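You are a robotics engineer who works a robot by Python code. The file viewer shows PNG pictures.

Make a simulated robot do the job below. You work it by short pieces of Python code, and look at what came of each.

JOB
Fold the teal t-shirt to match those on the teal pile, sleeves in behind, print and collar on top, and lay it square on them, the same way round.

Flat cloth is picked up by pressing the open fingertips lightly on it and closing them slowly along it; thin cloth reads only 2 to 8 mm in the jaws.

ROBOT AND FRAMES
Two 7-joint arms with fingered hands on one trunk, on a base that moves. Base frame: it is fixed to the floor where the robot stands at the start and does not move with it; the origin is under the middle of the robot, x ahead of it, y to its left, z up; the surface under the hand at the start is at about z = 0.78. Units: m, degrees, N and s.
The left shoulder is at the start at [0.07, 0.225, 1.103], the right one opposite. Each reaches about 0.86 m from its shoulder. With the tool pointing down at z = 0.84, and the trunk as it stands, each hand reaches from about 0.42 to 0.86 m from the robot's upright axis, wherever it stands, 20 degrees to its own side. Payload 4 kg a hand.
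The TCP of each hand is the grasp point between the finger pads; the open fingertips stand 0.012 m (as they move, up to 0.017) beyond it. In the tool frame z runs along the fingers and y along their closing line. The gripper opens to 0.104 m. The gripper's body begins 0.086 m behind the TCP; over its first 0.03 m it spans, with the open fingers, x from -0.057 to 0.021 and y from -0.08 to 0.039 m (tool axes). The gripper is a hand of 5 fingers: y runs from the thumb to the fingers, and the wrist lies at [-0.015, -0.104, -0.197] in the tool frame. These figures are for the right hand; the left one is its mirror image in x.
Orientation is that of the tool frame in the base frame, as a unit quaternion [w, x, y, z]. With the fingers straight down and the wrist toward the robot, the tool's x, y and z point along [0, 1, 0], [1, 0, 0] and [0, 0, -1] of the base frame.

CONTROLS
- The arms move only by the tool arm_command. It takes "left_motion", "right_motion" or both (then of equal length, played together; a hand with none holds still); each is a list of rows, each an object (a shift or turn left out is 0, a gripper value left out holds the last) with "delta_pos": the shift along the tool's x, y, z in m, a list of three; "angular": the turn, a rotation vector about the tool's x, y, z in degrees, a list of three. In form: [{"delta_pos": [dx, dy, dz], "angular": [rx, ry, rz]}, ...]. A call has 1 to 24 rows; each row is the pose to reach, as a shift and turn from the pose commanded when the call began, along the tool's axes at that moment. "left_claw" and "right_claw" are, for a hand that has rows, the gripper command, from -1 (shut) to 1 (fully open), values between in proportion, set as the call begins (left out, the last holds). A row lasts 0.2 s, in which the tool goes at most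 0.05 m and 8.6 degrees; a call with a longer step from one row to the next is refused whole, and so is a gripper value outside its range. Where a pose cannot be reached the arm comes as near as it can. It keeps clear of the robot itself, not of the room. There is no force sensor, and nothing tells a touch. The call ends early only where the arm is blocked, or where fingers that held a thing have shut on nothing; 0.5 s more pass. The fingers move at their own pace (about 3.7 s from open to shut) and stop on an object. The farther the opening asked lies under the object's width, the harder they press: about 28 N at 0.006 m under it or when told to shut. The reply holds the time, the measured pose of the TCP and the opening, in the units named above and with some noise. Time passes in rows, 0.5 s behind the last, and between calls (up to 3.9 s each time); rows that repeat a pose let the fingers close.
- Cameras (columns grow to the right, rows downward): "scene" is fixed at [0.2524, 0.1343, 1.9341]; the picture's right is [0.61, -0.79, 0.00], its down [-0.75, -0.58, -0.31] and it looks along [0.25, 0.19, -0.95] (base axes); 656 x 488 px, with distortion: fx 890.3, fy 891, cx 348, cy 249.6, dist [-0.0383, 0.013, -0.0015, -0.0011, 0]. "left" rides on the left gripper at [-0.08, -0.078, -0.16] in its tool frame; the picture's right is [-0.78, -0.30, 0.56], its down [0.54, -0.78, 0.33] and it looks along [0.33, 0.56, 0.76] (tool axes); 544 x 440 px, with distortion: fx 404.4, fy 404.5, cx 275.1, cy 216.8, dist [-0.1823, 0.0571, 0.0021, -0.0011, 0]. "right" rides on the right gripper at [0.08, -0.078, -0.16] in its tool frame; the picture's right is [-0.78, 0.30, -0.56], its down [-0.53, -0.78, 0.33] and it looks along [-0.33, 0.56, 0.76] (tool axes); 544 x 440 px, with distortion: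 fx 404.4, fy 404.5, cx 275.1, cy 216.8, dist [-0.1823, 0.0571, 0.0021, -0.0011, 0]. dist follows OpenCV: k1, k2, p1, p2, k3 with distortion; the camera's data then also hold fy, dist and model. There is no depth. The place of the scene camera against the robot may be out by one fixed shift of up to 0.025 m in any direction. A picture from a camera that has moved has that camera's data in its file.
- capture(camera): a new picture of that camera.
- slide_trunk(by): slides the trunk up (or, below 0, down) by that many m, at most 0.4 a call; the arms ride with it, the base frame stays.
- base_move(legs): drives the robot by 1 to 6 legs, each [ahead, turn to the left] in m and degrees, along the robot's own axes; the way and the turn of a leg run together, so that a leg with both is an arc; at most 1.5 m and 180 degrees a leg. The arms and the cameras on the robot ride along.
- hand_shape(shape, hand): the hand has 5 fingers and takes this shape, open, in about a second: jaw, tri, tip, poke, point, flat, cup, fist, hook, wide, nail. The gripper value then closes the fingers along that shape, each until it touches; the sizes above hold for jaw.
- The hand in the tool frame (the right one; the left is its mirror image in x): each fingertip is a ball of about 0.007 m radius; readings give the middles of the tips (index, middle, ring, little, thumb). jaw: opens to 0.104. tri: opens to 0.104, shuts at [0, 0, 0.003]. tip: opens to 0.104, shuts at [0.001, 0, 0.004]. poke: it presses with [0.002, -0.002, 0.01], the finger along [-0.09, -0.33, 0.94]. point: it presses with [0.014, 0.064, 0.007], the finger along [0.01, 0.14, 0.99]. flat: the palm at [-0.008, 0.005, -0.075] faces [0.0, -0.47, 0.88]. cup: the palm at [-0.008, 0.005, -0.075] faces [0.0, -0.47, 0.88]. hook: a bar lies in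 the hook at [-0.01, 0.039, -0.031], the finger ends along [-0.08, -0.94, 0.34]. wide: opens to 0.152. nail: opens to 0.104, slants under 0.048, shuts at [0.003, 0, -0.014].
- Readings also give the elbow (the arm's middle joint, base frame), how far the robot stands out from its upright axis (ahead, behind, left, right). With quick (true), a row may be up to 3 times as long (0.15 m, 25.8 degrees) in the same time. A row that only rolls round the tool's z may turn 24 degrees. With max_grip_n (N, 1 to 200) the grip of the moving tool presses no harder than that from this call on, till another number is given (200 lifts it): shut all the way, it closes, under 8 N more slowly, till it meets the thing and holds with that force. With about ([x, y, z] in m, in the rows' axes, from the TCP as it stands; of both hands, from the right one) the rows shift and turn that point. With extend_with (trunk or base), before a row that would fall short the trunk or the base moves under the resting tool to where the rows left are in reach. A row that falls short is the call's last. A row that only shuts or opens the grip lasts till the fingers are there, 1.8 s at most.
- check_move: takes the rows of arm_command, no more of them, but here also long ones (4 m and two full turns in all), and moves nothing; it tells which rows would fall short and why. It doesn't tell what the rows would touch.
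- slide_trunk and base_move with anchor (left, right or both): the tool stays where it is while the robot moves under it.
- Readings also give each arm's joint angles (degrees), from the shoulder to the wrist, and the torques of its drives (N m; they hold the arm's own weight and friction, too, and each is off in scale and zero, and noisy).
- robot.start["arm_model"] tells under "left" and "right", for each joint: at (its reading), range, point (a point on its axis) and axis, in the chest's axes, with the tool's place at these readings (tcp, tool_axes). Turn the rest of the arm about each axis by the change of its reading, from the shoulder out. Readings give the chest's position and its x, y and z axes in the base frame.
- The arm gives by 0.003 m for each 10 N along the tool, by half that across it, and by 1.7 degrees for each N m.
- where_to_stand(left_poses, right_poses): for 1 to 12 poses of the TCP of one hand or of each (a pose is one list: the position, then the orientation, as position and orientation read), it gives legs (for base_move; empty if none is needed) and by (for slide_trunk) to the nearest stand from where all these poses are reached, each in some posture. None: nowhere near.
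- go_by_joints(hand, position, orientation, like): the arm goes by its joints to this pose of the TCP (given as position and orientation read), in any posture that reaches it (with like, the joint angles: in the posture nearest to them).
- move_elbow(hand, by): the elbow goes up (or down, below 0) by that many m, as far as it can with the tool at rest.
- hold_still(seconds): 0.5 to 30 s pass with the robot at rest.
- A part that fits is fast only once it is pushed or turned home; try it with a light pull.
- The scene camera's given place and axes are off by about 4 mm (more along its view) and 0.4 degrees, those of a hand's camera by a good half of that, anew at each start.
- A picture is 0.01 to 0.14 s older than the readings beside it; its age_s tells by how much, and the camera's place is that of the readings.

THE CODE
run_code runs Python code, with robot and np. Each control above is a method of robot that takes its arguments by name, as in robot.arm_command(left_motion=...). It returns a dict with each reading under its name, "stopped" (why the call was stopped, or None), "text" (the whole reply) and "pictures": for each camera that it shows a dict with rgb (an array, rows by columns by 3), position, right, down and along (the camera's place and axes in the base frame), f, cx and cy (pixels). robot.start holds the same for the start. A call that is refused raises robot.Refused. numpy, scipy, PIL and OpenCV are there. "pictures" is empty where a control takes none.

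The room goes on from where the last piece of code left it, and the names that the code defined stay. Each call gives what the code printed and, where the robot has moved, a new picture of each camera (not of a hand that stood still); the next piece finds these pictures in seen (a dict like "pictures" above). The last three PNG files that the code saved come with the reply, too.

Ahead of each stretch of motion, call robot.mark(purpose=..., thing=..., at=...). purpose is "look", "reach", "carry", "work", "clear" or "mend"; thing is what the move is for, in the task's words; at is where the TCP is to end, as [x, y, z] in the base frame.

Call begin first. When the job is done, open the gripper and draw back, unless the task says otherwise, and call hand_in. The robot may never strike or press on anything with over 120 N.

Request:
begin()

```text
The code runs in /workdir/runs/start0.
t: 0.0
left_position: [0.3807, 0.3874, 1.0264]
left_orientation: [0.0, 0.707, 0.707, 0.0]
left_width: 0.1037
left_shape: jaw
left_fingertips: [[-0.0052, 0.0578, 0.0034], [0.0117, 0.0593, 0.0044], [0.0286, 0.0604, -0.0009], [0.0434, 0.0571, -0.0191], [-0.0003, -0.0594, 0.0025]]
left_joint angles: [7.0, 71.3, 33.8, 132.0, 79.4, -102.4, 30.8]
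left_joint torques: [3.61, 11.35, 4.46, -1.01, -0.68, 0.69, -0.08]
left_elbow: [0.098, 0.541, 1.01]
right_position: [0.5529, 0.0074, 1.054]
right_orientation: [0.0, 0.706, 0.708, 0.0]
right_width: 0.1037
right_shape: jaw
right_fingertips: [[0.0061, 0.0578, 0.0036], [-0.0108, 0.0592, 0.0038], [-0.0278, 0.0589, -0.0001], [-0.042, 0.057, -0.019], [0.0001, -0.0595, 0.002]]
right_joint angles: [97.4, 15.7, -72.6, 95.4, -118.0, 100.1, -107.3]
right_joint torques: [17.07, -0.83, 8.84, -0.81, -0.82, -0.19, -0.1]
right_elbow: [0.389, -0.296, 1.15]
trunk travel left (down, up): [-0.598, 0.342]
robot x, y, heading: [0.0013, 0.0037, 0.1]
stands out: [0.63, 0.27, 0.62, 0.36]
chest position: [0.0002, 0.0002, 1.1029]
chest axes: [[1.0, 0.0, -0.0002], [0.0, 1.0, -0.0002], [0.0002, 0.0002, 1.0]]
at 0 s; pictures: scene, right, left
```

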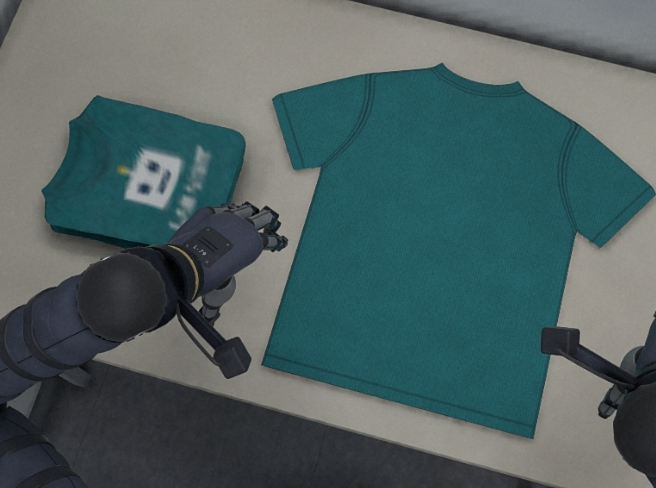

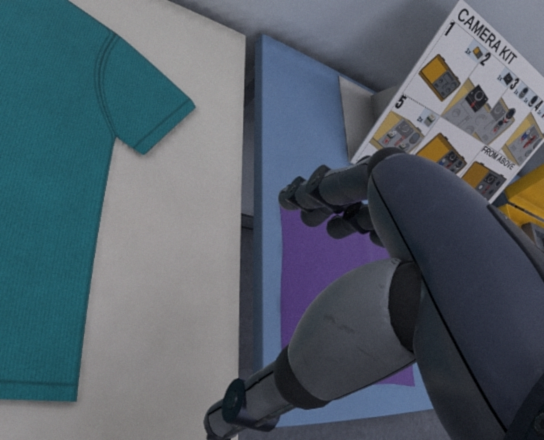

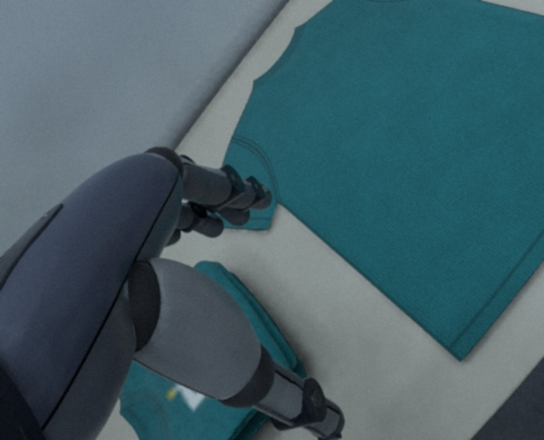

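```python
import cv2, json
from PIL import Image
S=robot.start
print(S.keys())
for k,p in S['pictures'].items():
    print(k,{a:(b if a!='rgb' else b.shape) for a,b in p.items()})
print(S['arm_model'])
im=Image.fromarray(S['pictures']['scene']['rgb']); im.resize((im.width*2,im.height*2),Image.LANCZOS).save('s2.png')

def ray(p,u,v):
    K=np.array([[p['f'],0,p['cx']],[0,p.get('fy',p['f']),p['cy']],[0,0,1.]])
    d=np.array(p.get('dist',[0]*5),float)
    q=cv2.undistortPoints(np.array([[[u,v]]],float),K,d)[0,0]
    return np.array(p['right'])*q[0]+np.array(p['down'])*q[1]+np.array(p['along'])
def px2w(p,u,v,z=0.78):
    r=ray(p,u,v); o=np.array(p['position']); return o+r*(z-o[2])/r[2]
def w2px(p,P):
    P=np.atleast_2d(np.array(P,float))-np.array(p['position'])
    R=np.array([p['right'],p['down'],p['along']],float)
    c=P@R.T
    K=np.array([[p['f'],0,p['cx']],[0,p.get('fy',p['f']),p['cy']],[0,0,1.]])
    d=np.array(p.get('dist',[0]*5),float)
    return cv2.projectPoints(c,np.zeros(3),np.zeros(3),K,d)[0][:,0]
def ortho(p,x0,x1,y0,y1,z=0.78,res=0.001,grid=0.05):
    # x up, y left
    xs=np.arange(x1,x0,-res); ys=np.arange(y1,y0,-res)
    X,Y=np.meshgrid(xs,ys,indexing='ij')
    P=np.stack([X.ravel(),Y.ravel(),np.full(X.size,z)],1)
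    Q=P-np.array(p['position']); R=np.array([p['right'],p['down'],p['along']],float); c=Q@R.T
    a=c[:,0]/c[:,2]; b=c[:,1]/c[:,2]; k1,k2,p1,p2,k3=p.get('dist',[0]*5)
    r2=a*a+b*b; f=1+k1*r2+k2*r2*r2+k3*r2**3
    u=p['f']*(a*f+2*p1*a*b+p2*(r2+2*a*a))+p['cx']; v=p.get('fy',p['f'])*(b*f+p1*(r2+2*b*b)+2*p2*a*b)+p['cy']
    bad=(c[:,2]<=0.01)|(r2>1.2); u[bad]=-10
    o=cv2.remap(np.ascontiguousarray(p['rgb']),u.reshape(X.shape).astype('f4'),v.reshape(X.shape).astype('f4'),cv2.INTER_CUBIC)
    if grid:
        g=o.copy()
        for x in np.arange(np.ceil(x0/grid)*grid,x1,grid):
            r=int(round((x1-x)/res)); cv2.line(g,(0,r),(o.shape[1],r),(255,255,0),1)
        for y in np.arange(np.ceil(y0/grid)*grid,y1,grid):
            r=int(round((y1-y)/res)); cv2.line(g,(r,0),(r,o.shape[0]),(255,255,0),1)
        o=cv2.addWeighted(o,0.8,g,0.2,0)
        for x in np.arange(np.ceil(x0/grid)*grid,x1,grid):
            r=int(round((x1-x)/res)); cv2.putText(o,'%.2f'%x,(2,r-2),0,0.4,(255,255,0),1)
        for y in np.arange(np.ceil(y0/grid)*grid,y1,grid):
            r=int(round((y1-y)/res)); cv2.putText(o,'%.2f'%y,(r+1,12),0,0.4,(255,255,0),1)
    return o
Image.fromarray(ortho(S['pictures']['scene'],0.05,1.1,-0.25,0.95)).save('o.png')
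```

```text
dict_keys(['stopped', 'text', 't', 'left_position', 'left_orientation', 'left_width', 'left_shape', 'left_fingertips', 'left_joint angles', 'left_joint torques', 'left_elbow', 'right_position', 'right_orientation', 'right_width', 'right_shape', 'right_fingertips', 'right_joint angles', 'right_joint torques', 'right_elbow', 'trunk travel left (down, up)', 'robot x, y, heading', 'stands out', 'chest position', 'chest axes', 'pictures', 'arm_model'])
scene {'position': array([0.2524, 0.1343, 1.9341]), 'right': array([ 0.6085, -0.7935,  0.    ]), 'down': array([-0.7545, -0.5786, -0.3099]), 'along': array([ 0.2459,  0.1886, -0.9508]), 'f': 890.3, 'cx': 348.0, 'cy': 249.6, 'fy': 891.0, 'dist': array([-0.0383,  0.013 , -0.0015, -0.0011,  0.    ]), 'model': 'radial', 'age_s': 0.125, 'rgb': (488, 656, 3)}
right {'position': array([0.4747, 0.0877, 1.2136]), 'right': array([ 0.298 , -0.775 ,  0.5572]), 'down': array([-0.7755, -0.537 , -0.332 ]), 'along': array([ 0.5565, -0.3332, -0.761 ]), 'f': 404.4, 'cx': 275.1, 'cy': 216.8, 'fy': 404.5, 'dist': array([-0.1823,  0.0571,  0.0021, -0.0011,  0.    ]), 'model': 'radial', 'age_s': 0.128, 'rgb': (440, 544, 3)}
left {'position': array([0.3025, 0.3055, 1.1853]), 'right': array([-0.2965, -0.7771, -0.5552]), 'down': array([-0.7774,  0.5341, -0.3323]), 'along': array([ 0.5547,  0.3331, -0.7624]), 'f': 404.4, 'cx': 275.1, 'cy': 216.8, 'fy': 404.5, 'dist': array([-0.1823,  0.0571,  0.0021, -0.0011,  0.    ]), 'model': 'radial', 'age_s': 0.126, 'rgb': (440, 544, 3)}
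{'left': {'at': [6.99, 71.3, 33.78, 131.95, 79.45, -102.44, 30.84], 'range': [[-66.0, 170.0], [-23.0, 147.0], [-147.0, 147.0], [2.0, 144.0], [-164.0, 164.0], [-115.0, 115.0], [-172.0, 172.0]], 'point': [[0.0698, 0.1548, 0.0001], [0.0698, 0.2248, 0.0001], [0.0737, 0.3186, -0.0314], [0.0979, 0.541, -0.0924], [0.1622, 0.5078, -0.0216], [0.276, 0.4022, 0.121], [0.3091, 0.4022, 0.0771]], 'axis': [[0.0, -1.0, -0.0002], [0.9926, 0.0, 0.1218], [-0.039, -0.9473, 0.318], [0.6478, -0.2663, -0.7138], [-0.5397, 0.5008, -0.6767], [-0.41, -0.8584, -0.3083], [-0.6017, 0.0005, 0.7987]], 'slides': [False, False, False, False, False, False, False], 'tcp': [0.3804, 0.3871, -0.0762], 'tool_axes': [[0.0006, 1.0, -0.0002], [1.0, -0.0006, -0.0001], [-0.0001, -0.0002, -1.0]]}, 'right': {'at': [97.35, 15.68, -72.63, 95.4, -117.99, 100.06, -107.28], 'range': [[-66.0, 170.0], [-23.0, 147.0], [-147.0, 147.0], [2.0, 144.0], [-164.0, 164.0], [-115.0, 115.0], [-172.0, 172.0]], 'point': [[0.0698, -0.1552, 0.0001], [0.0698, -0.2252, 0.0], [0.1644, -0.252, 0.0122], [0.3893, -0.296, 0.0473], [0.4213, -0.2064, 0.0818], [0.448, -0.0082, 0.1484], [0.4812, -0.0082, 0.1045]], 'axis': [[0.0, -1.0, -0.0002], [0.1282, 0.0002, -0.9918], [0.9548, -0.2704, 0.1234], [-0.2024, -0.2876, 0.9361], [0.1269, 0.9402, 0.3162], [-0.7625, 0.2964, -0.5751], [0.6025, 0.0013, -0.7981]], 'slides': [False, False, False, False, False, False, False], 'tcp': [0.5526, 0.007, -0.0487], 'tool_axes': [[-0.0013, 1.0, 0.0006], [1.0, 0.0013, 0.0008], [0.0008, 0.0006, -1.0]]}}
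at 0 s; pictures: s2.png, o.png
```

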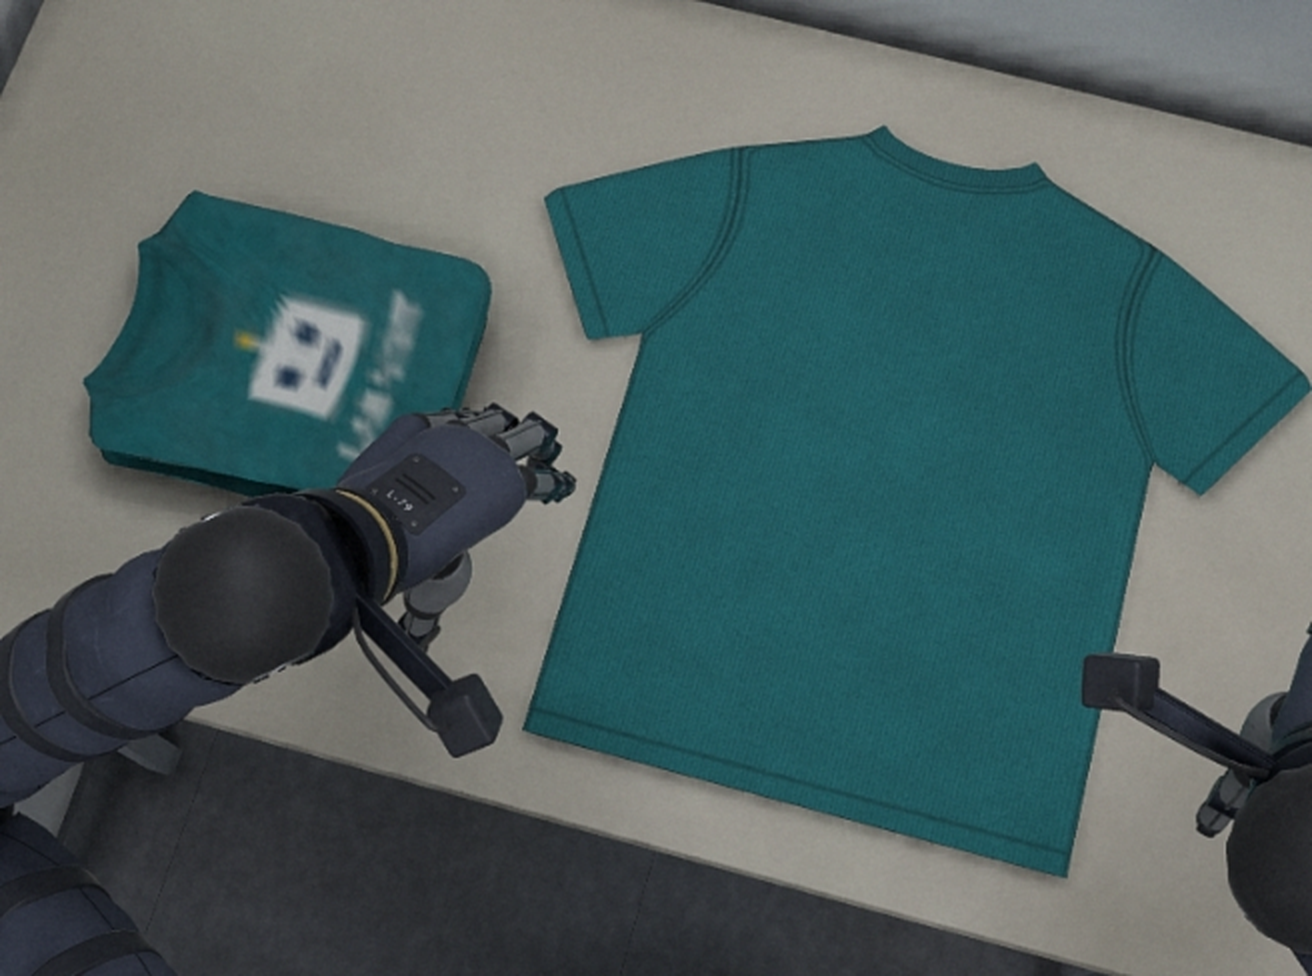

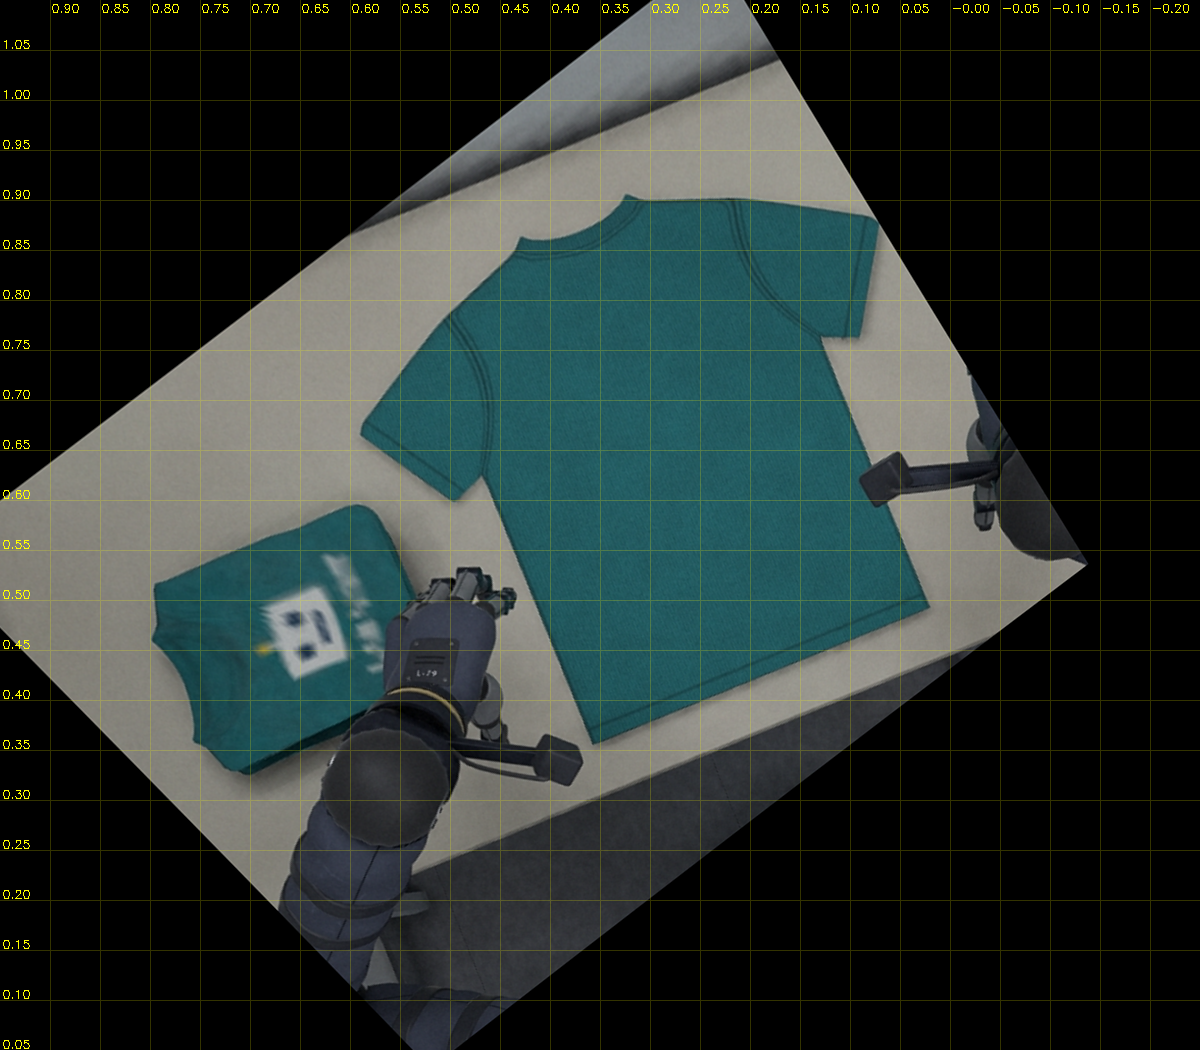

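```python
P0=S['pictures']
sc=P0['scene']
pts=dict(hemL=(524,730),hemR=(1067,878),pitL=(642,333),pitR=(1153,464),slL1=(544,199),slL2=(588,340),slR1=(1311,386),slR2=(1201,496),colL=(886,125),colR=(1037,162),shL=(742,146),shR=(1152,247),e1=(200,720),e2=(1100,968),w1=(720,5),w2=(1305,148))
W={k:px2w(sc,v[0]/2-0.25,v[1]/2-0.25) for k,v in pts.items()}
for k,v in W.items(): print(k,v.round(4))
for a,b in [('hemL','hemR'),('pitL','pitR'),('colL','colR'),('slL1','slR1'),('e1','e2'),('w1','w2')]:
    d=W[a]-W[b]; print(a,b,np.linalg.norm(d),np.degrees(np.arctan2(d[1],d[0]))-90)
for k in ['left','right']:
    im=Image.fromarray(P0[k]['rgb']); im.resize((im.width*2,im.height*2),Image.LANCZOS).save(k+'2.png')
Image.fromarray(np.hstack([ortho(P0['left'],0.2,1.1,0.0,0.85),ortho(P0['right'],0.2,1.1,-0.4,0.4)])).save('o.png')
```

```text
hemL [0.3563 0.3564 0.78  ]
hemR [0.4932 0.0199 0.78  ]
pitL [0.6253 0.4686 0.78  ]
pitR [0.7625 0.1295 0.78  ]
slL1 [0.6649 0.5893 0.78  ]
slL2 [0.598  0.4954 0.78  ]
slR1 [0.8788 0.0726 0.78  ]
slR2 [0.7631 0.0906 0.78  ]
colL [0.8645 0.4285 0.78  ]
colR [0.907  0.3236 0.78  ]
shL [0.7863 0.5018 0.78  ]
shR [0.9008 0.2197 0.78  ]
e1 [0.2315 0.5294 0.78  ]
e2 [ 0.4593 -0.0282  0.78  ]
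w1 [0.8715 0.5867 0.78  ]
w2 [1.0372 0.1738 0.78  ]
hemL hemR 0.3631767587014654 22.132399489622898
pitL pitR 0.3657866408205882 22.027548320641387
colL colR 0.11325013867346656 22.02480982352519
slL1 slR1 0.5592468340987755 22.489840909552257
e1 e2 0.6022971878093054 22.221848846069264
w1 w2 0.4449514421492223 21.870348617614354
at 0 s; pictures: left2.png, right2.png, o.png
```

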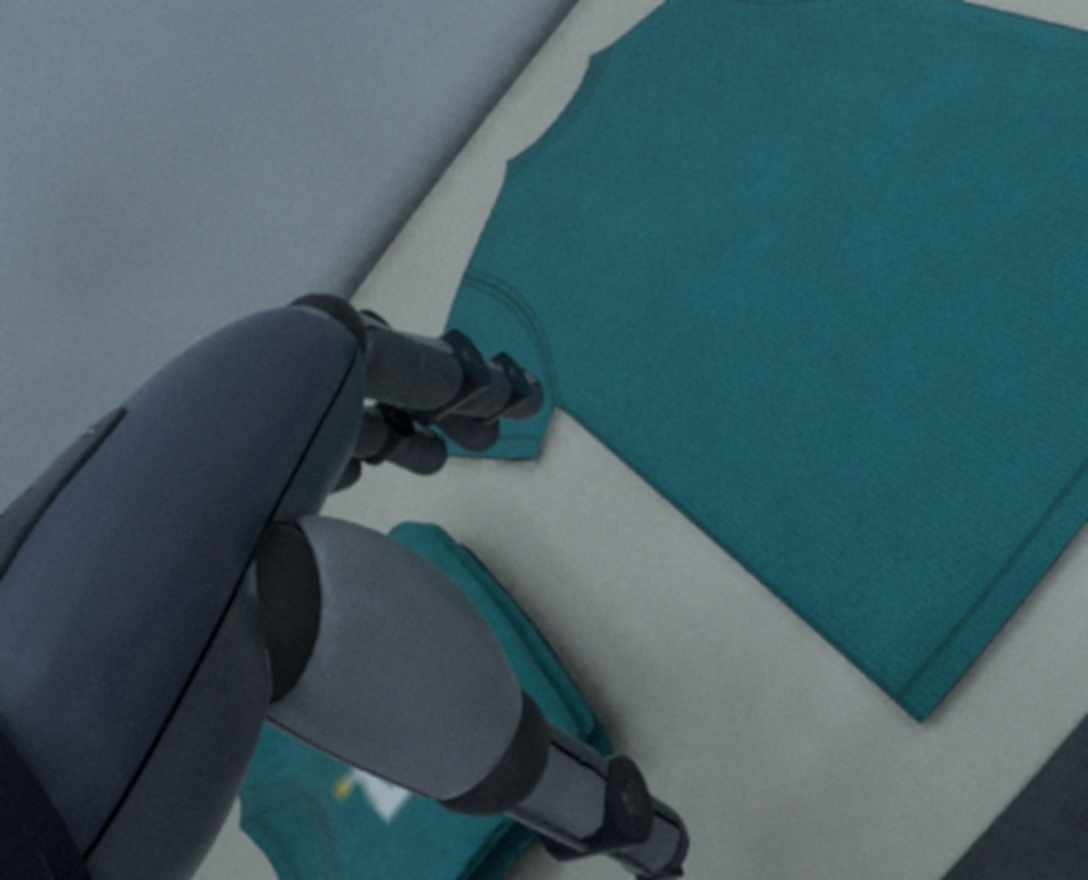

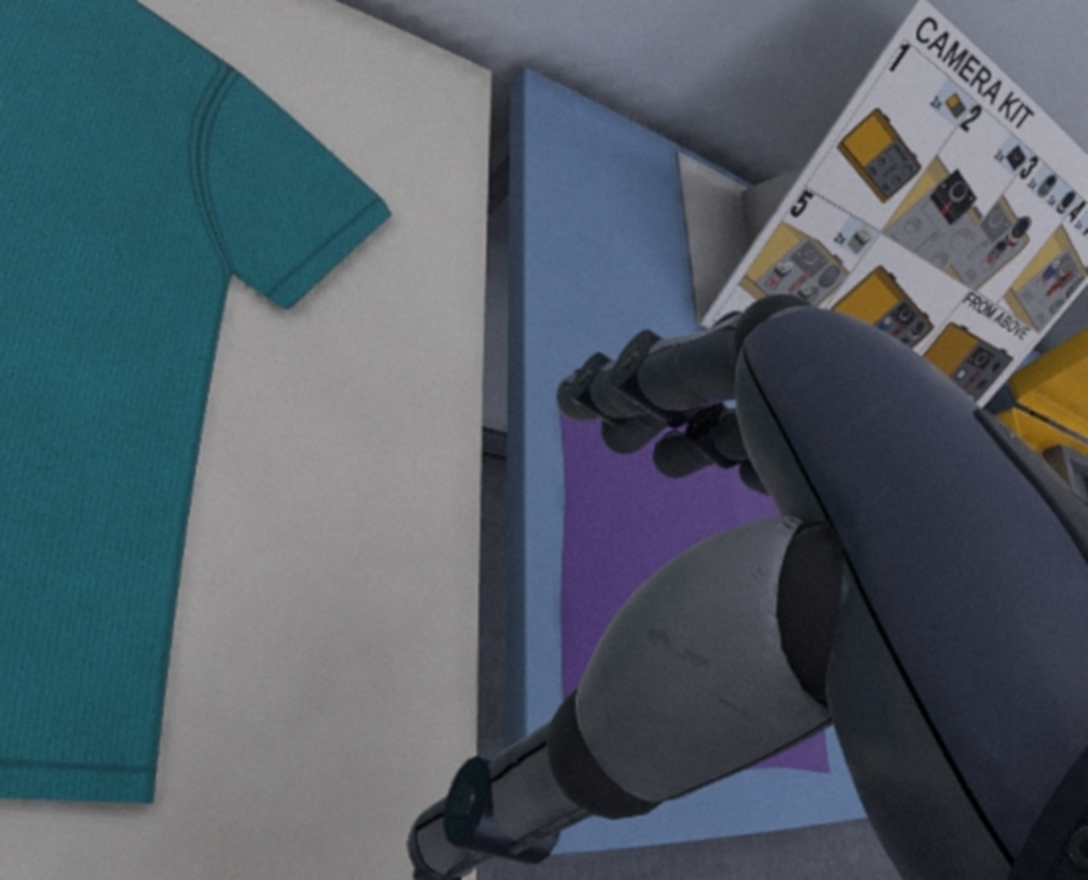

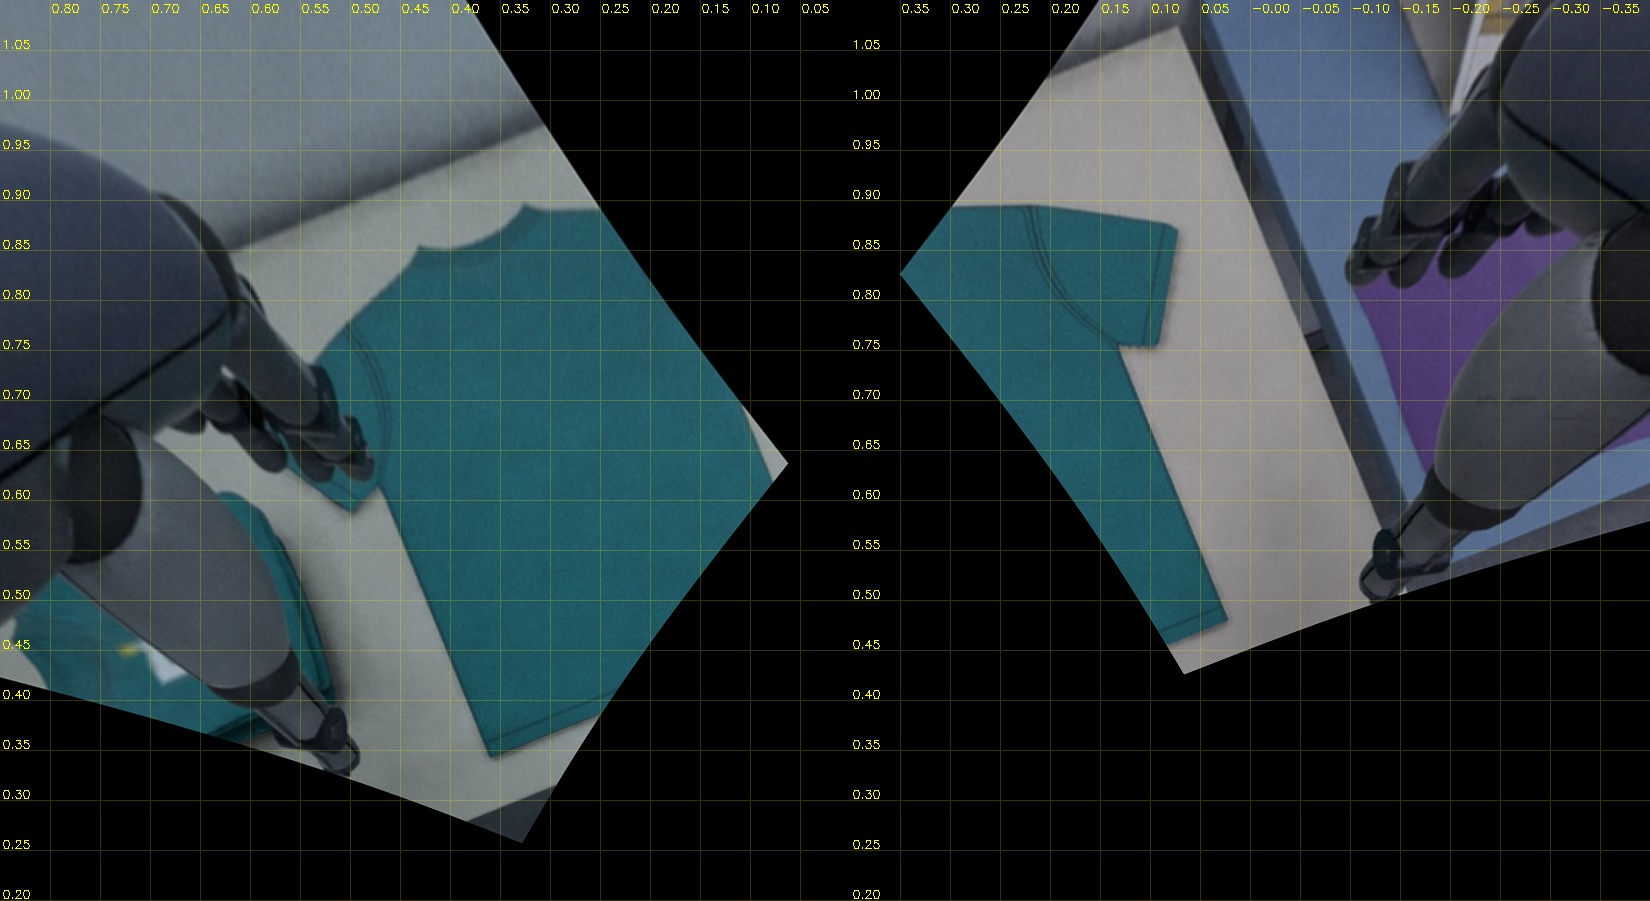

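```python
from scipy.optimize import least_squares
from scipy.spatial.transform import Rotation as Rot
h=lambda u,v:(u/2-0.25,v/2-0.25)
obsL=dict(hemL=(922,722),pitL=(556,405),slL2=(537,459),colL=(507,162),colR=(591,56))
obsR=dict(hemR=(153,802),pitR=(232,274),slR2=(286,310),slR1=(391,212))
def adj(p,d,r):
    q=dict(p); R=Rot.from_rotvec(r); q['position']=p['position']+d
    for k in ['right','down','along']: q[k]=R.apply(p[k])
    return q
def res(x):
    z=x[0]; s=adj(sc,x[1:4],x[4:7]); l=adj(P0['left'],x[7:10],x[10:13]); r=adj(P0['right'],x[13:16],x[16:19]); o=[]
    for cam,ob in((l,obsL),(r,obsR)):
        for k,v in ob.items():
            o+=list((px2w(cam,*h(*v),z)-px2w(s,*h(*pts[k]),z))[:2]/0.001)
    o+=list(x[1:4]/0.014)+list(x[4:7]/0.005)+list(x[7:10]/0.002)+list(x[10:13]/0.003)+list(x[13:16]/0.002)+list(x[16:19]/0.003)+[(z-0.783)/0.01]
    return np.array(o)
f=least_squares(res,np.r_[0.783,np.zeros(18)])
C=np.linalg.inv(f.jac.T@f.jac)
print(f.x.round(4),np.sqrt(np.diag(C)).round(4),f.fun.round(1))
SX=f.x.copy()
def SC(p): return adj(p,SX[1:4],SX[4:7])
TH=np.radians(22.1)
EA=np.array([np.cos(TH),np.sin(TH),0]); EB=np.array([-np.sin(TH),np.cos(TH),0]); EZ=np.array([0,0,1.])
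RT=np.array([EA,EB,EZ]).T
T=lambda P:np.array(P)@RT
Wd=lambda a,b,z:RT@np.array([a,b,z])
for k,v in pts.items(): print(k,T(px2w(SC(sc),*h(*v),SX[0])).round(4))
def tri(l):
    A=np.zeros((3,3));b=np.zeros(3)
    for p,u,v in l:
        r=ray(p,u,v);r/=np.linalg.norm(r);M=np.eye(3)-np.outer(r,r);A+=M;b+=M@p['position']
    X=np.linalg.solve(A,b)
    return X,[np.round(w2px(p,X)[0]-[u,v],1) for p,u,v in l]
lc=adj(P0['left'],SX[7:10],SX[10:13])
for a,b in [((245,342),(343,790)),((326,420),(388,822)),((84,382),(242,828))]:
    X,e=tri([(SC(sc),*h(*a)),(lc,*h(*b))]); print(T(X).round(4),e)
def tcam(p):
    q=dict(p)
    for k in ['position','right','down','along']: q[k]=T(p[k])
    return q
Image.fromarray(ortho(tcam(SC(sc)),0.35,0.75,0.2,0.7,z=0.82,res=0.0005,grid=0.02)).save('o.png')
```

```text
[ 7.844e-01 -1.080e-02  2.300e-03  3.100e-03  6.000e-04  1.000e-03
 -2.000e-03  4.000e-04  0.000e+00  1.200e-03 -5.000e-04 -2.700e-03
 -5.000e-04 -2.000e-04 -1.000e-04 -1.300e-03 -2.000e-04  9.000e-04
  1.400e-03] [0.0045 0.0052 0.0055 0.0074 0.0044 0.0043 0.0024 0.0017 0.0018 0.0017
 0.0027 0.0023 0.0024 0.0017 0.0018 0.0017 0.0028 0.0027 0.0025] [-0.6  0.1  0.7 -0.3  0.4 -0.7 -0.   0.7 -0.5  0.2 -0.5  0.1  0.5 -0.
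  0.2  0.6 -0.1 -0.6 -0.8  0.2  0.2  0.1  0.2 -0.4  0.2  0.   0.6 -0.2
 -0.9 -0.2 -0.1 -0.  -0.6 -0.1  0.3  0.5  0.1]
hemL [0.4544 0.2028 0.7844]
hemR [ 0.4539 -0.1599  0.7844]
pitL [0.7455 0.205  0.7844]
pitR [ 0.7441 -0.1603  0.7844]
slL1 [0.8277 0.3017 0.7844]
slL2 [0.7304 0.2401 0.7844]
slR1 [ 0.8301 -0.2567  0.7844]
slR2 [ 0.73   -0.1964  0.7844]
colL [0.9513 0.0777 0.7844]
colR [ 0.9509 -0.0354  0.7844]
shL [0.9068 0.175  0.7844]
shR [ 0.9059 -0.1291  0.7844]
e1 [0.4043 0.4101 0.7844]
e2 [ 0.4043 -0.1916  0.7844]
w1 [1.0176 0.2212 0.7844]
w2 [ 1.0146 -0.223   0.7844]
[0.6467 0.4513 0.8399] [array([-0.1,  0.1]), array([-0. , -0.1])]
[0.5703 0.3625 0.9239] [array([-9.8,  7.8]), array([ -1.8, -18.1])]
[0.5934 0.4779 0.9253] [array([ 28.7, -13.9]), array([-7. , 40.6])]
at 0 s; pictures: o.png
```

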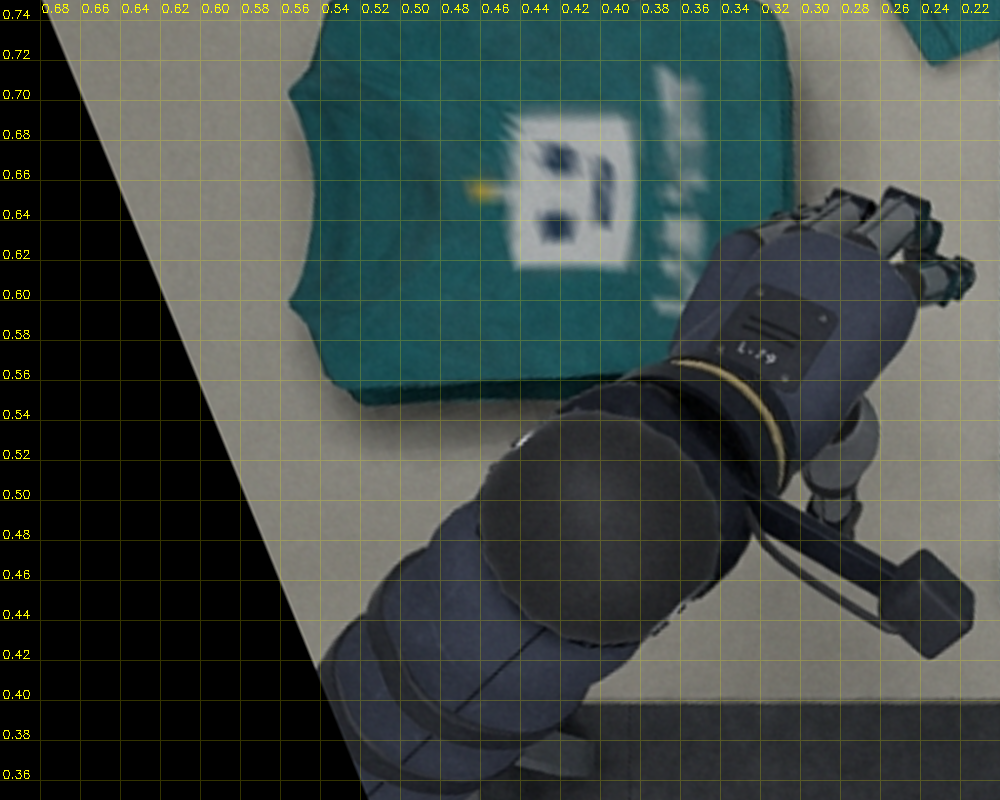

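```python
AM=S['arm_model']
def fk(hand,q,full=False):
    m=AM[hand]; R=np.eye(3); t=np.zeros(3); pts_=[];ax=[]
    for i in range(7):
        a=np.array(m['axis'][i]);a=a/np.linalg.norm(a);p=np.array(m['point'][i])
        pts_.append(R@p+t); ax.append(R@a)
        Ri=Rot.from_rotvec(a*np.radians(q[i]-m['at'][i])).as_matrix()
        t=R@(p-Ri@p)+t; R=R@Ri
    P=R@np.array(m['tcp'])+t; Rt=R@np.array(m['tool_axes']).T
    return (P,Rt,np.array(pts_),np.array(ax)) if full else (P,Rt)
def ik(hand,P,R,q0=None,n=1,seed=0):
    m=AM[hand]; lo,hi=np.array(m['range']).T; rng=np.random.default_rng(seed); out=[]
    for k in range(n):
        q=np.array(q0 if (q0 is not None and k==0) else rng.uniform(lo*0.8+hi*0.2,hi*0.8+lo*0.2),float)
        q=np.clip(q,lo+2,hi-2)
        for it in range(80):
            p,r,pp,ax=fk(hand,q,True)
            e=np.r_[P-p,0.2*Rot.from_matrix(R@r.T).as_rotvec()]
            if np.linalg.norm(e)<2e-4: break
            J=np.vstack([np.cross(ax,p-pp).T,0.2*ax.T])
            free=np.ones(7,bool)
            for _ in range(3):
                Jf=J*free; dq=np.degrees(Jf.T@np.linalg.solve(Jf@Jf.T+1e-4*np.eye(6),e))
                bad=((q<=lo+2)&(dq<0))|((q>=hi-2)&(dq>0))
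                if not (bad&free).any(): break
                free&=~bad
            dq*=min(1,20/max(1e-9,abs(dq).max())); q=np.clip(q+dq,lo+2,hi-2)
        out.append((np.linalg.norm(e),q))
    out.sort(key=lambda o:o[0]); return out
# tool orientation in table frame: yaw of tool y from +a; tilt given as rotvec (table frame, deg)
def RO(yaw,tilt=(0,0,0)):
    c,s=np.cos(np.radians(yaw)),np.sin(np.radians(yaw))
    R=np.array([[-s,c,0],[c,s,0],[0,0,-1]]).T
    return Rot.from_rotvec(np.radians(tilt)).as_matrix()@R
def quat(Rtab):
    q=Rot.from_matrix(RT@Rtab).as_quat(); return [float(q[3]),float(q[0]),float(q[1]),float(q[2])]
def inchest(P,R,st):
    a,b,hd,zc=st; Rz=Rot.from_euler('z',hd,degrees=True).as_matrix()
    return Rz.T@(np.array(P)-[a,b,zc]),Rz.T@R
for hnd in ['left','right']:
    p,r,pp,ax=fk(hnd,AM[hnd]['at'],True); print(np.linalg.norm(np.diff(pp,axis=0),axis=1).round(3))
import time
t0=time.time()
for yaw in [0,-30,-60,-90,-120]:
  for zc in [1.103,1.25]:
    s=''
    for x in np.arange(0.25,0.9,0.05):
        P,R=inchest([x,0.07,0.795],RO(yaw),(0,0,0,zc))
        o=ik('left',P,R,AM['left']['at'],n=3)
        s+='%.2f%s '%(x,'+' if o[0][0]<1e-3 else '-')
    print(yaw,zc,s)
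print(time.time()-t0)
print('foot',T(px2w(SC(sc),*h(170,770),0.02)),T(px2w(SC(sc),*h(120,745),0.02)), 'table left',T(px2w(SC(sc),*h(5,90),0.78)),T(px2w(SC(sc),*h(40,5),0.78)))
print('table right',T(px2w(P0['right'],*h(490,72),0.78)),T(px2w(P0['right'],*h(478,740),0.78)))
Image.fromarray(ortho(tcam(SC(sc)),0.5,0.8,0.25,0.62,z=0.84,res=0.0004,grid=0.02)).save('o.png')
```

```text
[0.07  0.099 0.232 0.101 0.211 0.055]
[0.07  0.099 0.232 0.101 0.211 0.055]
0 1.103 0.25- 0.30- 0.35+ 0.40+ 0.45+ 0.50+ 0.55+ 0.60+ 0.65+ 0.70+ 0.75+ 0.80- 0.85- 
0 1.25 0.25+ 0.30+ 0.35+ 0.40+ 0.45+ 0.50+ 0.55+ 0.60+ 0.65+ 0.70+ 0.75- 0.80- 0.85- 
-30 1.103 0.25- 0.30- 0.35- 0.40+ 0.45+ 0.50+ 0.55+ 0.60+ 0.65+ 0.70+ 0.75+ 0.80- 0.85- 
-30 1.25 0.25+ 0.30+ 0.35+ 0.40+ 0.45+ 0.50+ 0.55+ 0.60+ 0.65+ 0.70+ 0.75- 0.80- 0.85- 
-60 1.103 0.25- 0.30- 0.35+ 0.40+ 0.45+ 0.50+ 0.55+ 0.60+ 0.65+ 0.70+ 0.75- 0.80- 0.85- 
-60 1.25 0.25+ 0.30+ 0.35+ 0.40+ 0.45+ 0.50+ 0.55+ 0.60+ 0.65+ 0.70- 0.75- 0.80- 0.85- 
-90 1.103 0.25- 0.30+ 0.35+ 0.40+ 0.45+ 0.50+ 0.55+ 0.60+ 0.65+ 0.70- 0.75- 0.80- 0.85- 
-90 1.25 0.25+ 0.30+ 0.35+ 0.40+ 0.45+ 0.50+ 0.55+ 0.60+ 0.65- 0.70- 0.75- 0.80- 0.85- 
-120 1.103 0.25+ 0.30+ 0.35+ 0.40+ 0.45+ 0.50+ 0.55+ 0.60+ 0.65- 0.70- 0.75- 0.80- 0.85- 
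-120 1.25 0.25+ 0.30+ 0.35+ 0.40+ 0.45+ 0.50+ 0.55+ 0.60- 0.65- 0.70- 0.75- 0.80- 0.85- 
4.669204235076904
foot [0.42950615 0.67094349 0.02      ] [0.44061398 0.73318055 0.02      ] table left [0.8115323  0.71608571 0.78      ] [0.88668519 0.71840216 0.78      ]
table right [ 1.02090454 -0.33593689  0.78      ] [ 0.4888242  -0.33760053  0.78      ]
at 0 s; pictures: o.png
```

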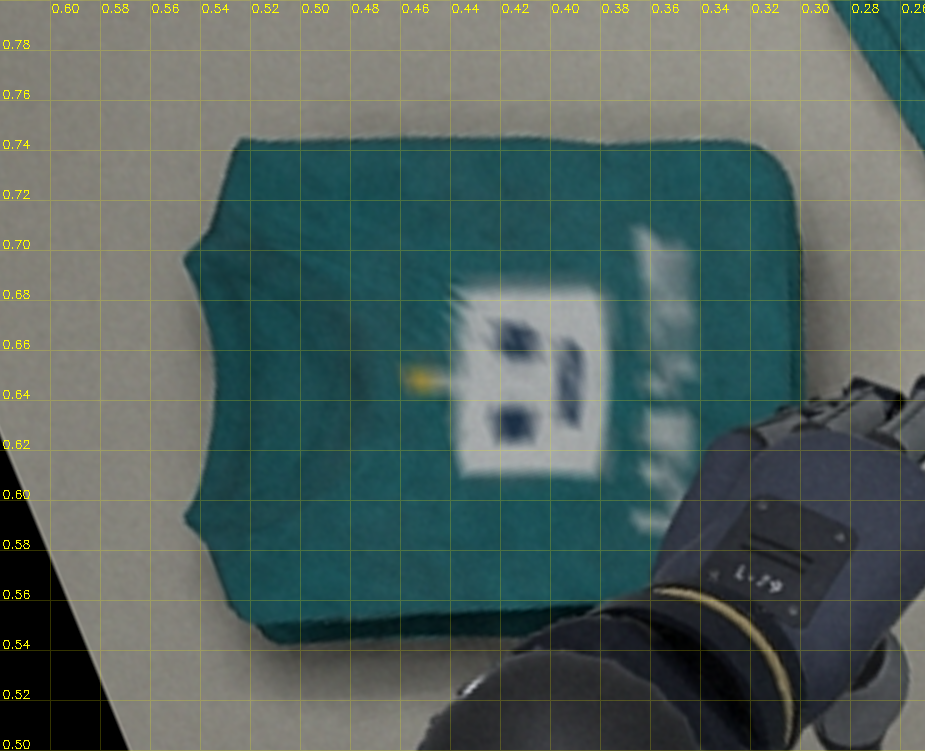

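```python
BC=0.0218
def feas(hand,P,R,st):
    p,r=inchest(P,R,st); o=ik(hand,p,r,AM['left']['at'] if hand=='left' else [7,71,-34,132,-79,102,-31],n=4)
    return o[0]
for st in [(0.10,0,0,1.103),(0.12,0,0,1.15),(0.14,0,0,1.17),(0.17,0,0,1.18)]:
    print(st)
    for nm,hand,P,R in [('Ls','left',(0.815,0.265,0.795),RO(10)),('Le','left',(0.815,-0.03,0.81),RO(0,(25,0,0))),('Rs','right',(0.50,0.19,0.795),RO(20)),('Re','right',(0.50,0.05,0.81),RO(20,(25,0,0))),
        ('hemL','left',(0.49,0.095,0.80),RO(-25)),('farL','left',(0.91,0.095,0.80),RO(-25))]:
        e,q=feas(hand,P,R,st); print('  ',nm,round(e,4),q.round(0))
pose=lambda P,R:[float(x) for x in Wd(*P)]+quat(R)
r=robot.where_to_stand(left_poses=[pose((0.815,0.265,0.795),RO(10)),pose((0.815,-0.03,0.81),RO(0,(25,0,0))),pose((0.5,-0.15,0.795),RO(-20))],right_poses=[pose((0.50,0.19,0.795),RO(20)),pose((0.50,0.05,0.81),RO(20,(25,0,0))),pose((0.815,-0.22,0.795),RO(-10))])
print(r['text'])
```

```text
(0.1, 0, 0, 1.103)
   Ls 0.0 [ 52. -16.  34.  68. -28. -71. -15.]
   Le 0.0016 [ 79. -21. -90.  19.  39. -70.  44.]
   Rs 0.0 [  79.   -9. -101.   98. -140.   83.  -87.]
   Re 0.0 [ -7. -18. -23. 129.   3. -84.   2.]
   hemL 0.0 [  -3.  -19.   -9.  138.   -6. -103.  -26.]
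   farL 0.0206 [ 71. -13.  34.  24. -17. -56. -31.]
(0.12, 0, 0, 1.15)
   Ls 0.0 [ 45. -16.  32.  71. -24. -68. -15.]
   Le 0.0001 [ 65. -21. -53.  26.  -3. -73.  40.]
   Rs 0.0 [  17.  -17.  -60.   97.  162.   92. -142.]
   Re 0.0 [-16. -18. -22. 128.   4. -75.  -3.]
   hemL 0.0 [ 16.  39. -49. 137.  16. -83.  39.]
   farL 0.0109 [ 76. -10. -72.   4.  91. -40. -32.]
(0.14, 0, 0, 1.17)
   Ls 0.0 [ 40. -16.  31.  75. -22. -68. -15.]
   Le 0.0 [ 64. -16. -69.  36.   9. -77.  47.]
   Rs 0.0 [  16.  -14.  -65.   98.  162.   91. -137.]
   Re 0.0 [-20. -16. -23. 128.   4. -70.  -3.]
   hemL 0.0 [-20. -19.  -9. 138.  -4. -86. -30.]
   farL 0.0002 [ 69.  -1. -44.  15.  51. -45. -18.]
(0.17, 0, 0, 1.18)
   Ls 0.0 [ 34. -17.  28.  83. -20. -70. -16.]
   Le 0.0 [  48.  -19.  -41.   48.  158.   82. -145.]
   Rs 0.0 [  16.  -12.  -70.  100.  162.   92. -132.]
   Re 0.0001 [-26. -13. -26. 130.   3. -65.  -2.]
   hemL 0.0 [ -0.  36. -46. 141.   5. -80.  34.]
   farL 0.0 [ 59.   8. -47.  41.  45. -51.  -4.]
legs: [[0.0, 26.6], [0.3354, 0.0], [0.0, -26.6]]
by: 0.2
at 0 s; pictures: scene
```

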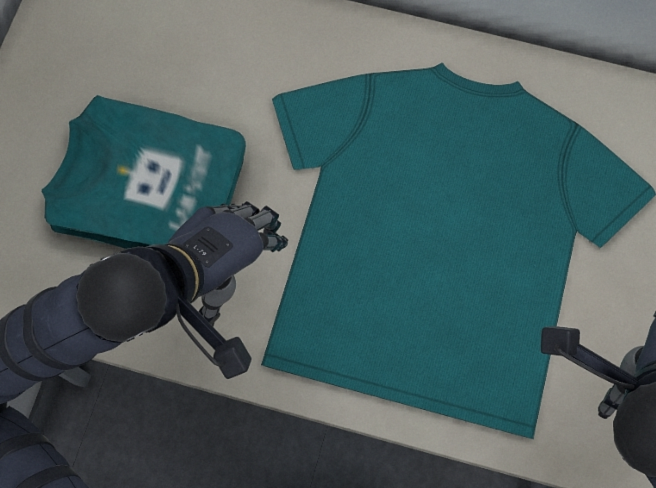

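```python
def scan(hand,P,R,st,n=40):
    p,r=inchest(P,R,st); o=[q for e,q in ik(hand,p,r,None,n=n) if e<5e-4]
    rows=[]
    for q in o:
        _,_,pp,_=fk(hand,q,True); rows.append((pp[3][1]*(1 if hand=='left' else -1),pp[3],q))
    rows.sort(key=lambda x:x[0])
    for br in (-1,1):
        rr=[x for x in rows if np.sign(x[2][5])==br]
        print('   br',br,len(rr),*[('el',x[1].round(2).tolist(),x[2].round(0).astype(int).tolist()) for x in ([rr[0],rr[len(rr)//2],rr[-1]] if rr else [])],sep=' ')
st=(0.14,0,0,1.17)
for nm,hand,P,R,s in [('R hemL','right',(0.50,0.19,0.795),RO(20),st),('R end','right',(0.50,0.05,0.81),RO(20,(25,0,0)),st),('R sleeve','right',(0.815,-0.22,0.795),RO(0),st),('R sl end','right',(0.815,0.07,0.81),RO(10,(-25,0,0)),st),
   ('R hem','right',(0.49,-0.05,0.8),RO(25),st),('R far','right',(0.9,-0.05,0.8),RO(25),(0.17,0,0,1.15)),
   ('R pile','right',(0.575,0.52,0.87),RO(-65),(0.12,0.55,0,1.2)),('L pile','left',(0.72,0.52,0.87),RO(-115),(0.12,0.55,0,1.2)),
   ('R pile30','right',(0.575,0.52,0.87),RO(-65),(0.12,0.6,-30,1.2)),('L pile30','left',(0.72,0.52,0.87),RO(-115),(0.12,0.6,-30,1.2))]:
    print(nm); scan(hand,P,R,s,24)
```

```text
R hemL
   br -1 7 ('el', [0.1, -0.09, -0.3], [4, -21, -56, 98, -29, -85, 30]) ('el', [0.1, -0.09, -0.3], [4, -21, -56, 98, -29, -85, 30]) ('el', [0.35, -0.16, -0.17], [59, -8, -99, 98, 22, -89, 89])
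   br 1 5 ('el', [0.1, -0.09, -0.3], [4, -21, -56, 98, 151, 85, -150]) ('el', [0.16, -0.13, -0.3], [16, -14, -65, 98, 162, 91, -137]) ('el', [0.33, -0.16, -0.19], [54, -7, -95, 98, -162, 91, -97])
R end
   br -1 8 ('el', [-0.03, -0.1, -0.29], [-23, -21, -20, 128, 4, -70, -10]) ('el', [-0.03, -0.1, -0.29], [-23, -21, -21, 128, 4, -70, -10]) ('el', [0.28, -0.39, -0.19], [48, 33, -93, 128, 2, -63, 94])
   br 1 0
R sleeve
   br -1 12 ('el', [0.28, -0.13, -0.23], [40, -19, 30, 75, -19, -69, -24]) ('el', [0.27, -0.22, -0.26], [34, 0, 2, 75, 0, -72, -2]) ('el', [0.33, -0.41, -0.09], [71, 37, -92, 75, 48, -48, 55])
   br 1 4 ('el', [0.28, -0.13, -0.23], [39, -18, 28, 75, 162, 69, 157]) ('el', [0.37, -0.35, 0.03], [99, 24, -145, 75, -119, 24, -96]) ('el', [0.3, -0.38, -0.18], [49, 31, -52, 75, -147, 62, -144])
R sl end
   br -1 0
   br 1 0
R hem
   br -1 9 ('el', [-0.03, -0.1, -0.29], [-22, -21, -18, 135, -12, -82, -25]) ('el', [-0.0, -0.18, -0.32], [-16, -6, -24, 135, -8, -85, -8]) ('el', [0.32, -0.41, -0.12], [66, 37, -108, 135, 16, -77, 86])
   br 1 0
R far
   br -1 12 ('el', [0.33, -0.13, -0.18], [53, -18, 14, 47, -7, -64, -25]) ('el', [0.35, -0.21, -0.18], [54, -2, -25, 47, 23, -61, -6]) ('el', [0.38, -0.27, -0.11], [70, 11, -78, 47, 62, -46, 14])
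   br 1 4 ('el', [0.4, -0.24, -0.01], [90, 6, -130, 47, -72, 25, -163]) ('el', [0.37, -0.26, -0.13], [65, 9, -65, 47, -127, 51, -170]) ('el', [0.38, -0.26, -0.12], [68, 10, -71, 47, -123, 49, -168])
R pile
   br -1 3 ('el', [0.4, -0.19, 0.05], [101, -3, -125, 97, 85, -89, 163]) ('el', [0.4, -0.24, -0.04], [84, 6, -107, 97, 68, -108, 159]) ('el', [0.4, -0.24, -0.06], [81, 6, -104, 97, 65, -111, 157])
   br 1 2 ('el', [0.4, -0.2, 0.03], [98, -1, -122, 97, -98, 92, -17]) ('el', [0.4, -0.24, -0.06], [81, 6, -104, 97, -115, 111, -22]) ('el', [0.4, -0.24, -0.06], [81, 6, -104, 97, -115, 111, -22])
L pile
   br -1 5 ('el', [0.37, 0.16, -0.13], [62, -9, -25, 33, 55, -95, -91]) ('el', [0.38, 0.19, -0.12], [66, -4, -49, 33, 79, -89, -88]) ('el', [0.39, 0.21, -0.07], [77, 0, -90, 33, 121, -77, -90])
   br 1 5 ('el', [0.4, 0.18, -0.01], [90, -6, -142, 33, -2, 69, 76]) ('el', [0.38, 0.2, -0.11], [68, -2, -57, 33, -93, 86, 92]) ('el', [0.39, 0.21, -0.06], [80, 0, -100, 33, -49, 74, 88])
R pile30
   br -1 1 ('el', [0.36, -0.1, -0.08], [75, -19, -101, 77, 50, -107, 131]) ('el', [0.36, -0.1, -0.08], [75, -19, -101, 77, 50, -107, 131]) ('el', [0.36, -0.1, -0.08], [75, -19, -101, 77, 50, -107, 131])
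   br 1 2 ('el', [0.37, -0.09, -0.04], [84, -21, -109, 77, -118, 99, -44]) ('el', [0.36, -0.1, -0.09], [74, -19, -99, 77, -132, 108, -50]) ('el', [0.36, -0.1, -0.09], [74, -19, -99, 77, -132, 108, -50])
L pile30
   br -1 6 ('el', [0.27, 0.34, -0.24], [37, 21, -7, 77, 60, -104, -71]) ('el', [0.27, 0.42, -0.18], [45, 38, -36, 77, 85, -85, -65]) ('el', [0.28, 0.45, -0.12], [59, 47, -63, 77, 102, -71, -66])
   br 1 6 ('el', [0.39, 0.18, 0.07], [105, -9, 145, 77, 83, 75, 35]) ('el', [0.33, 0.42, 0.05], [105, 38, -144, 77, -14, 44, 84]) ('el', [0.27, 0.44, -0.15], [50, 43, -48, 77, -87, 78, 115])
at 0 s; pictures: none, as the robot has not moved
```

```python
def Rq(q): return Rot.from_quat([q[1],q[2],q[3],q[0]]).as_matrix()
CMD={}
def sync(r,hands=('left','right')):
    for hd in hands: CMD[hd]=(T(r[hd+'_position']),RT.T@Rq(r[hd+'_orientation']))
sync(S)
def rows_of(hand,path,start=None):
    P0_,R0=start or CMD[hand]
    return [dict(delta_pos=[float(x) for x in R0.T@(np.array(P)-P0_)],angular=[float(x) for x in Rot.from_matrix(R0.T@R).as_rotvec(degrees=True)]) for P,R in path]
path=[(T([0.42,0.1,0.85]),RO(-90-22.1))]+[(T([x,0.0,0.70]),RO(-90-22.1)) for x in [0.42,0.38,0.34,0.30,0.27,0.24,0.21,0.18,0.15]]
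r=robot.check_move(left_motion=rows_of('left',path)); print(r['text'])
```

```text
left hand would fall short: row 10 (row 10: the arm would meet the robot's body; short by 0.009 m and 0.0 degrees; the last pose is in reach with the trunk moved by 0.05 m; with extend_with the robot looks for a place from which the rows are in reach)
left fingertips at the last pose, as now bent (base frame): [[0.144, -0.058, 0.697], [0.161, -0.059, 0.696], [0.178, -0.06, 0.7], [0.193, -0.057, 0.719], [0.15, 0.059, 0.698]]
at 0 s; pictures: scene
```

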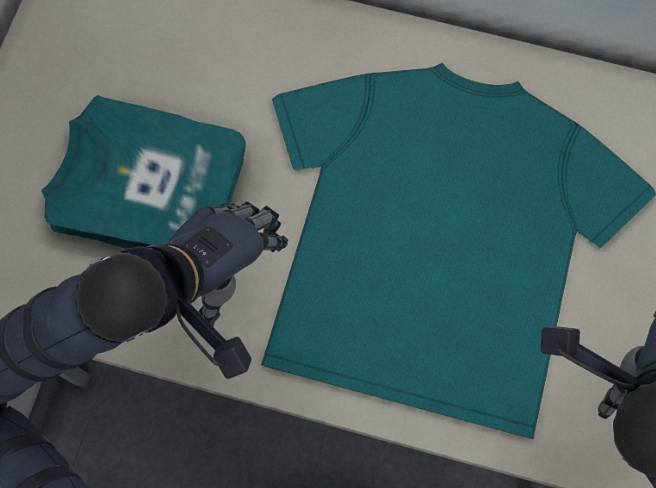

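```python
def show(r):
    print('t',r['t'],'stopped',r['stopped'])
    for hd in ('left','right'):
        P=T(r[hd+'_position']); R=RT.T@Rq(r[hd+'_orientation'])
        print(hd,P.round(4),'yaw',round(np.degrees(np.arctan2(R[1,1],R[0,1])),1),'z',R[:,2].round(2),'w',r[hd+'_width'],'q',r[hd+'_joint angles'],'tq',r[hd+'_joint torques'],'el',T(r[hd+'_elbow']).round(3))
    x,y,hh=r['robot x, y, heading']; print('base',T([x,y,0])[:2].round(3),round(hh-22.1,1),'chest z',r['chest position'][2],'out',r['stands out'])
def mark(p,thing,P): robot.mark(purpose=p,thing=thing,at=[float(x) for x in Wd(*P)])
mark('reach','teal t-shirt',(0.815,0.265,0.80))
r=robot.base_move(legs=[[0,22.0],[0.16,0]]); show(r)
r=robot.slide_trunk(by=0.07); show(r); sync(r)
```

```text
t 3.2 stopped None
left [0.5476 0.3796 1.027 ] yaw -0.9 z [ 0.  0. -1.] w 0.1037 q [7.0, 71.3, 33.8, 132.0, 79.5, -102.5, 30.9] tq [3.54, 11.28, 4.41, -0.84, -0.72, 0.71, -0.07] el [0.268 0.538 1.011]
right [ 0.7145 -0.0028  1.0545] yaw -0.8 z [ 0.  0. -1.] w 0.1037 q [97.4, 15.7, -72.7, 95.4, -118.0, 100.0, -107.3] tq [16.76, -0.6, 8.72, -1.0, -0.93, -0.25, -0.11] el [ 0.548 -0.304  1.15 ]
base [ 0.165 -0.002] -1.0 chest z 1.103 out [0.63, 0.27, 0.62, 0.36]
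t 4.6 stopped None
left [0.5486 0.3793 1.0958] yaw -0.8 z [-0. -0. -1.] w 0.1037 q [6.8, 71.3, 33.9, 132.1, 79.5, -102.4, 30.9] tq [3.98, 11.48, 4.3, -1.18, -0.57, 0.8, -0.03] el [0.268 0.538 1.08 ]
right [ 0.7156 -0.0033  1.1228] yaw -0.8 z [ 0.  0. -1.] w 0.1037 q [97.4, 15.8, -72.9, 95.5, -117.9, 99.9, -107.2] tq [17.75, -1.58, 9.49, -1.7, -0.74, -0.13, -0.2] el [ 0.548 -0.304  1.221]
base [ 0.165 -0.002] -1.0 chest z 1.1728 out [0.63, 0.27, 0.62, 0.36]
at 5 s; pictures: scene, right, left
```

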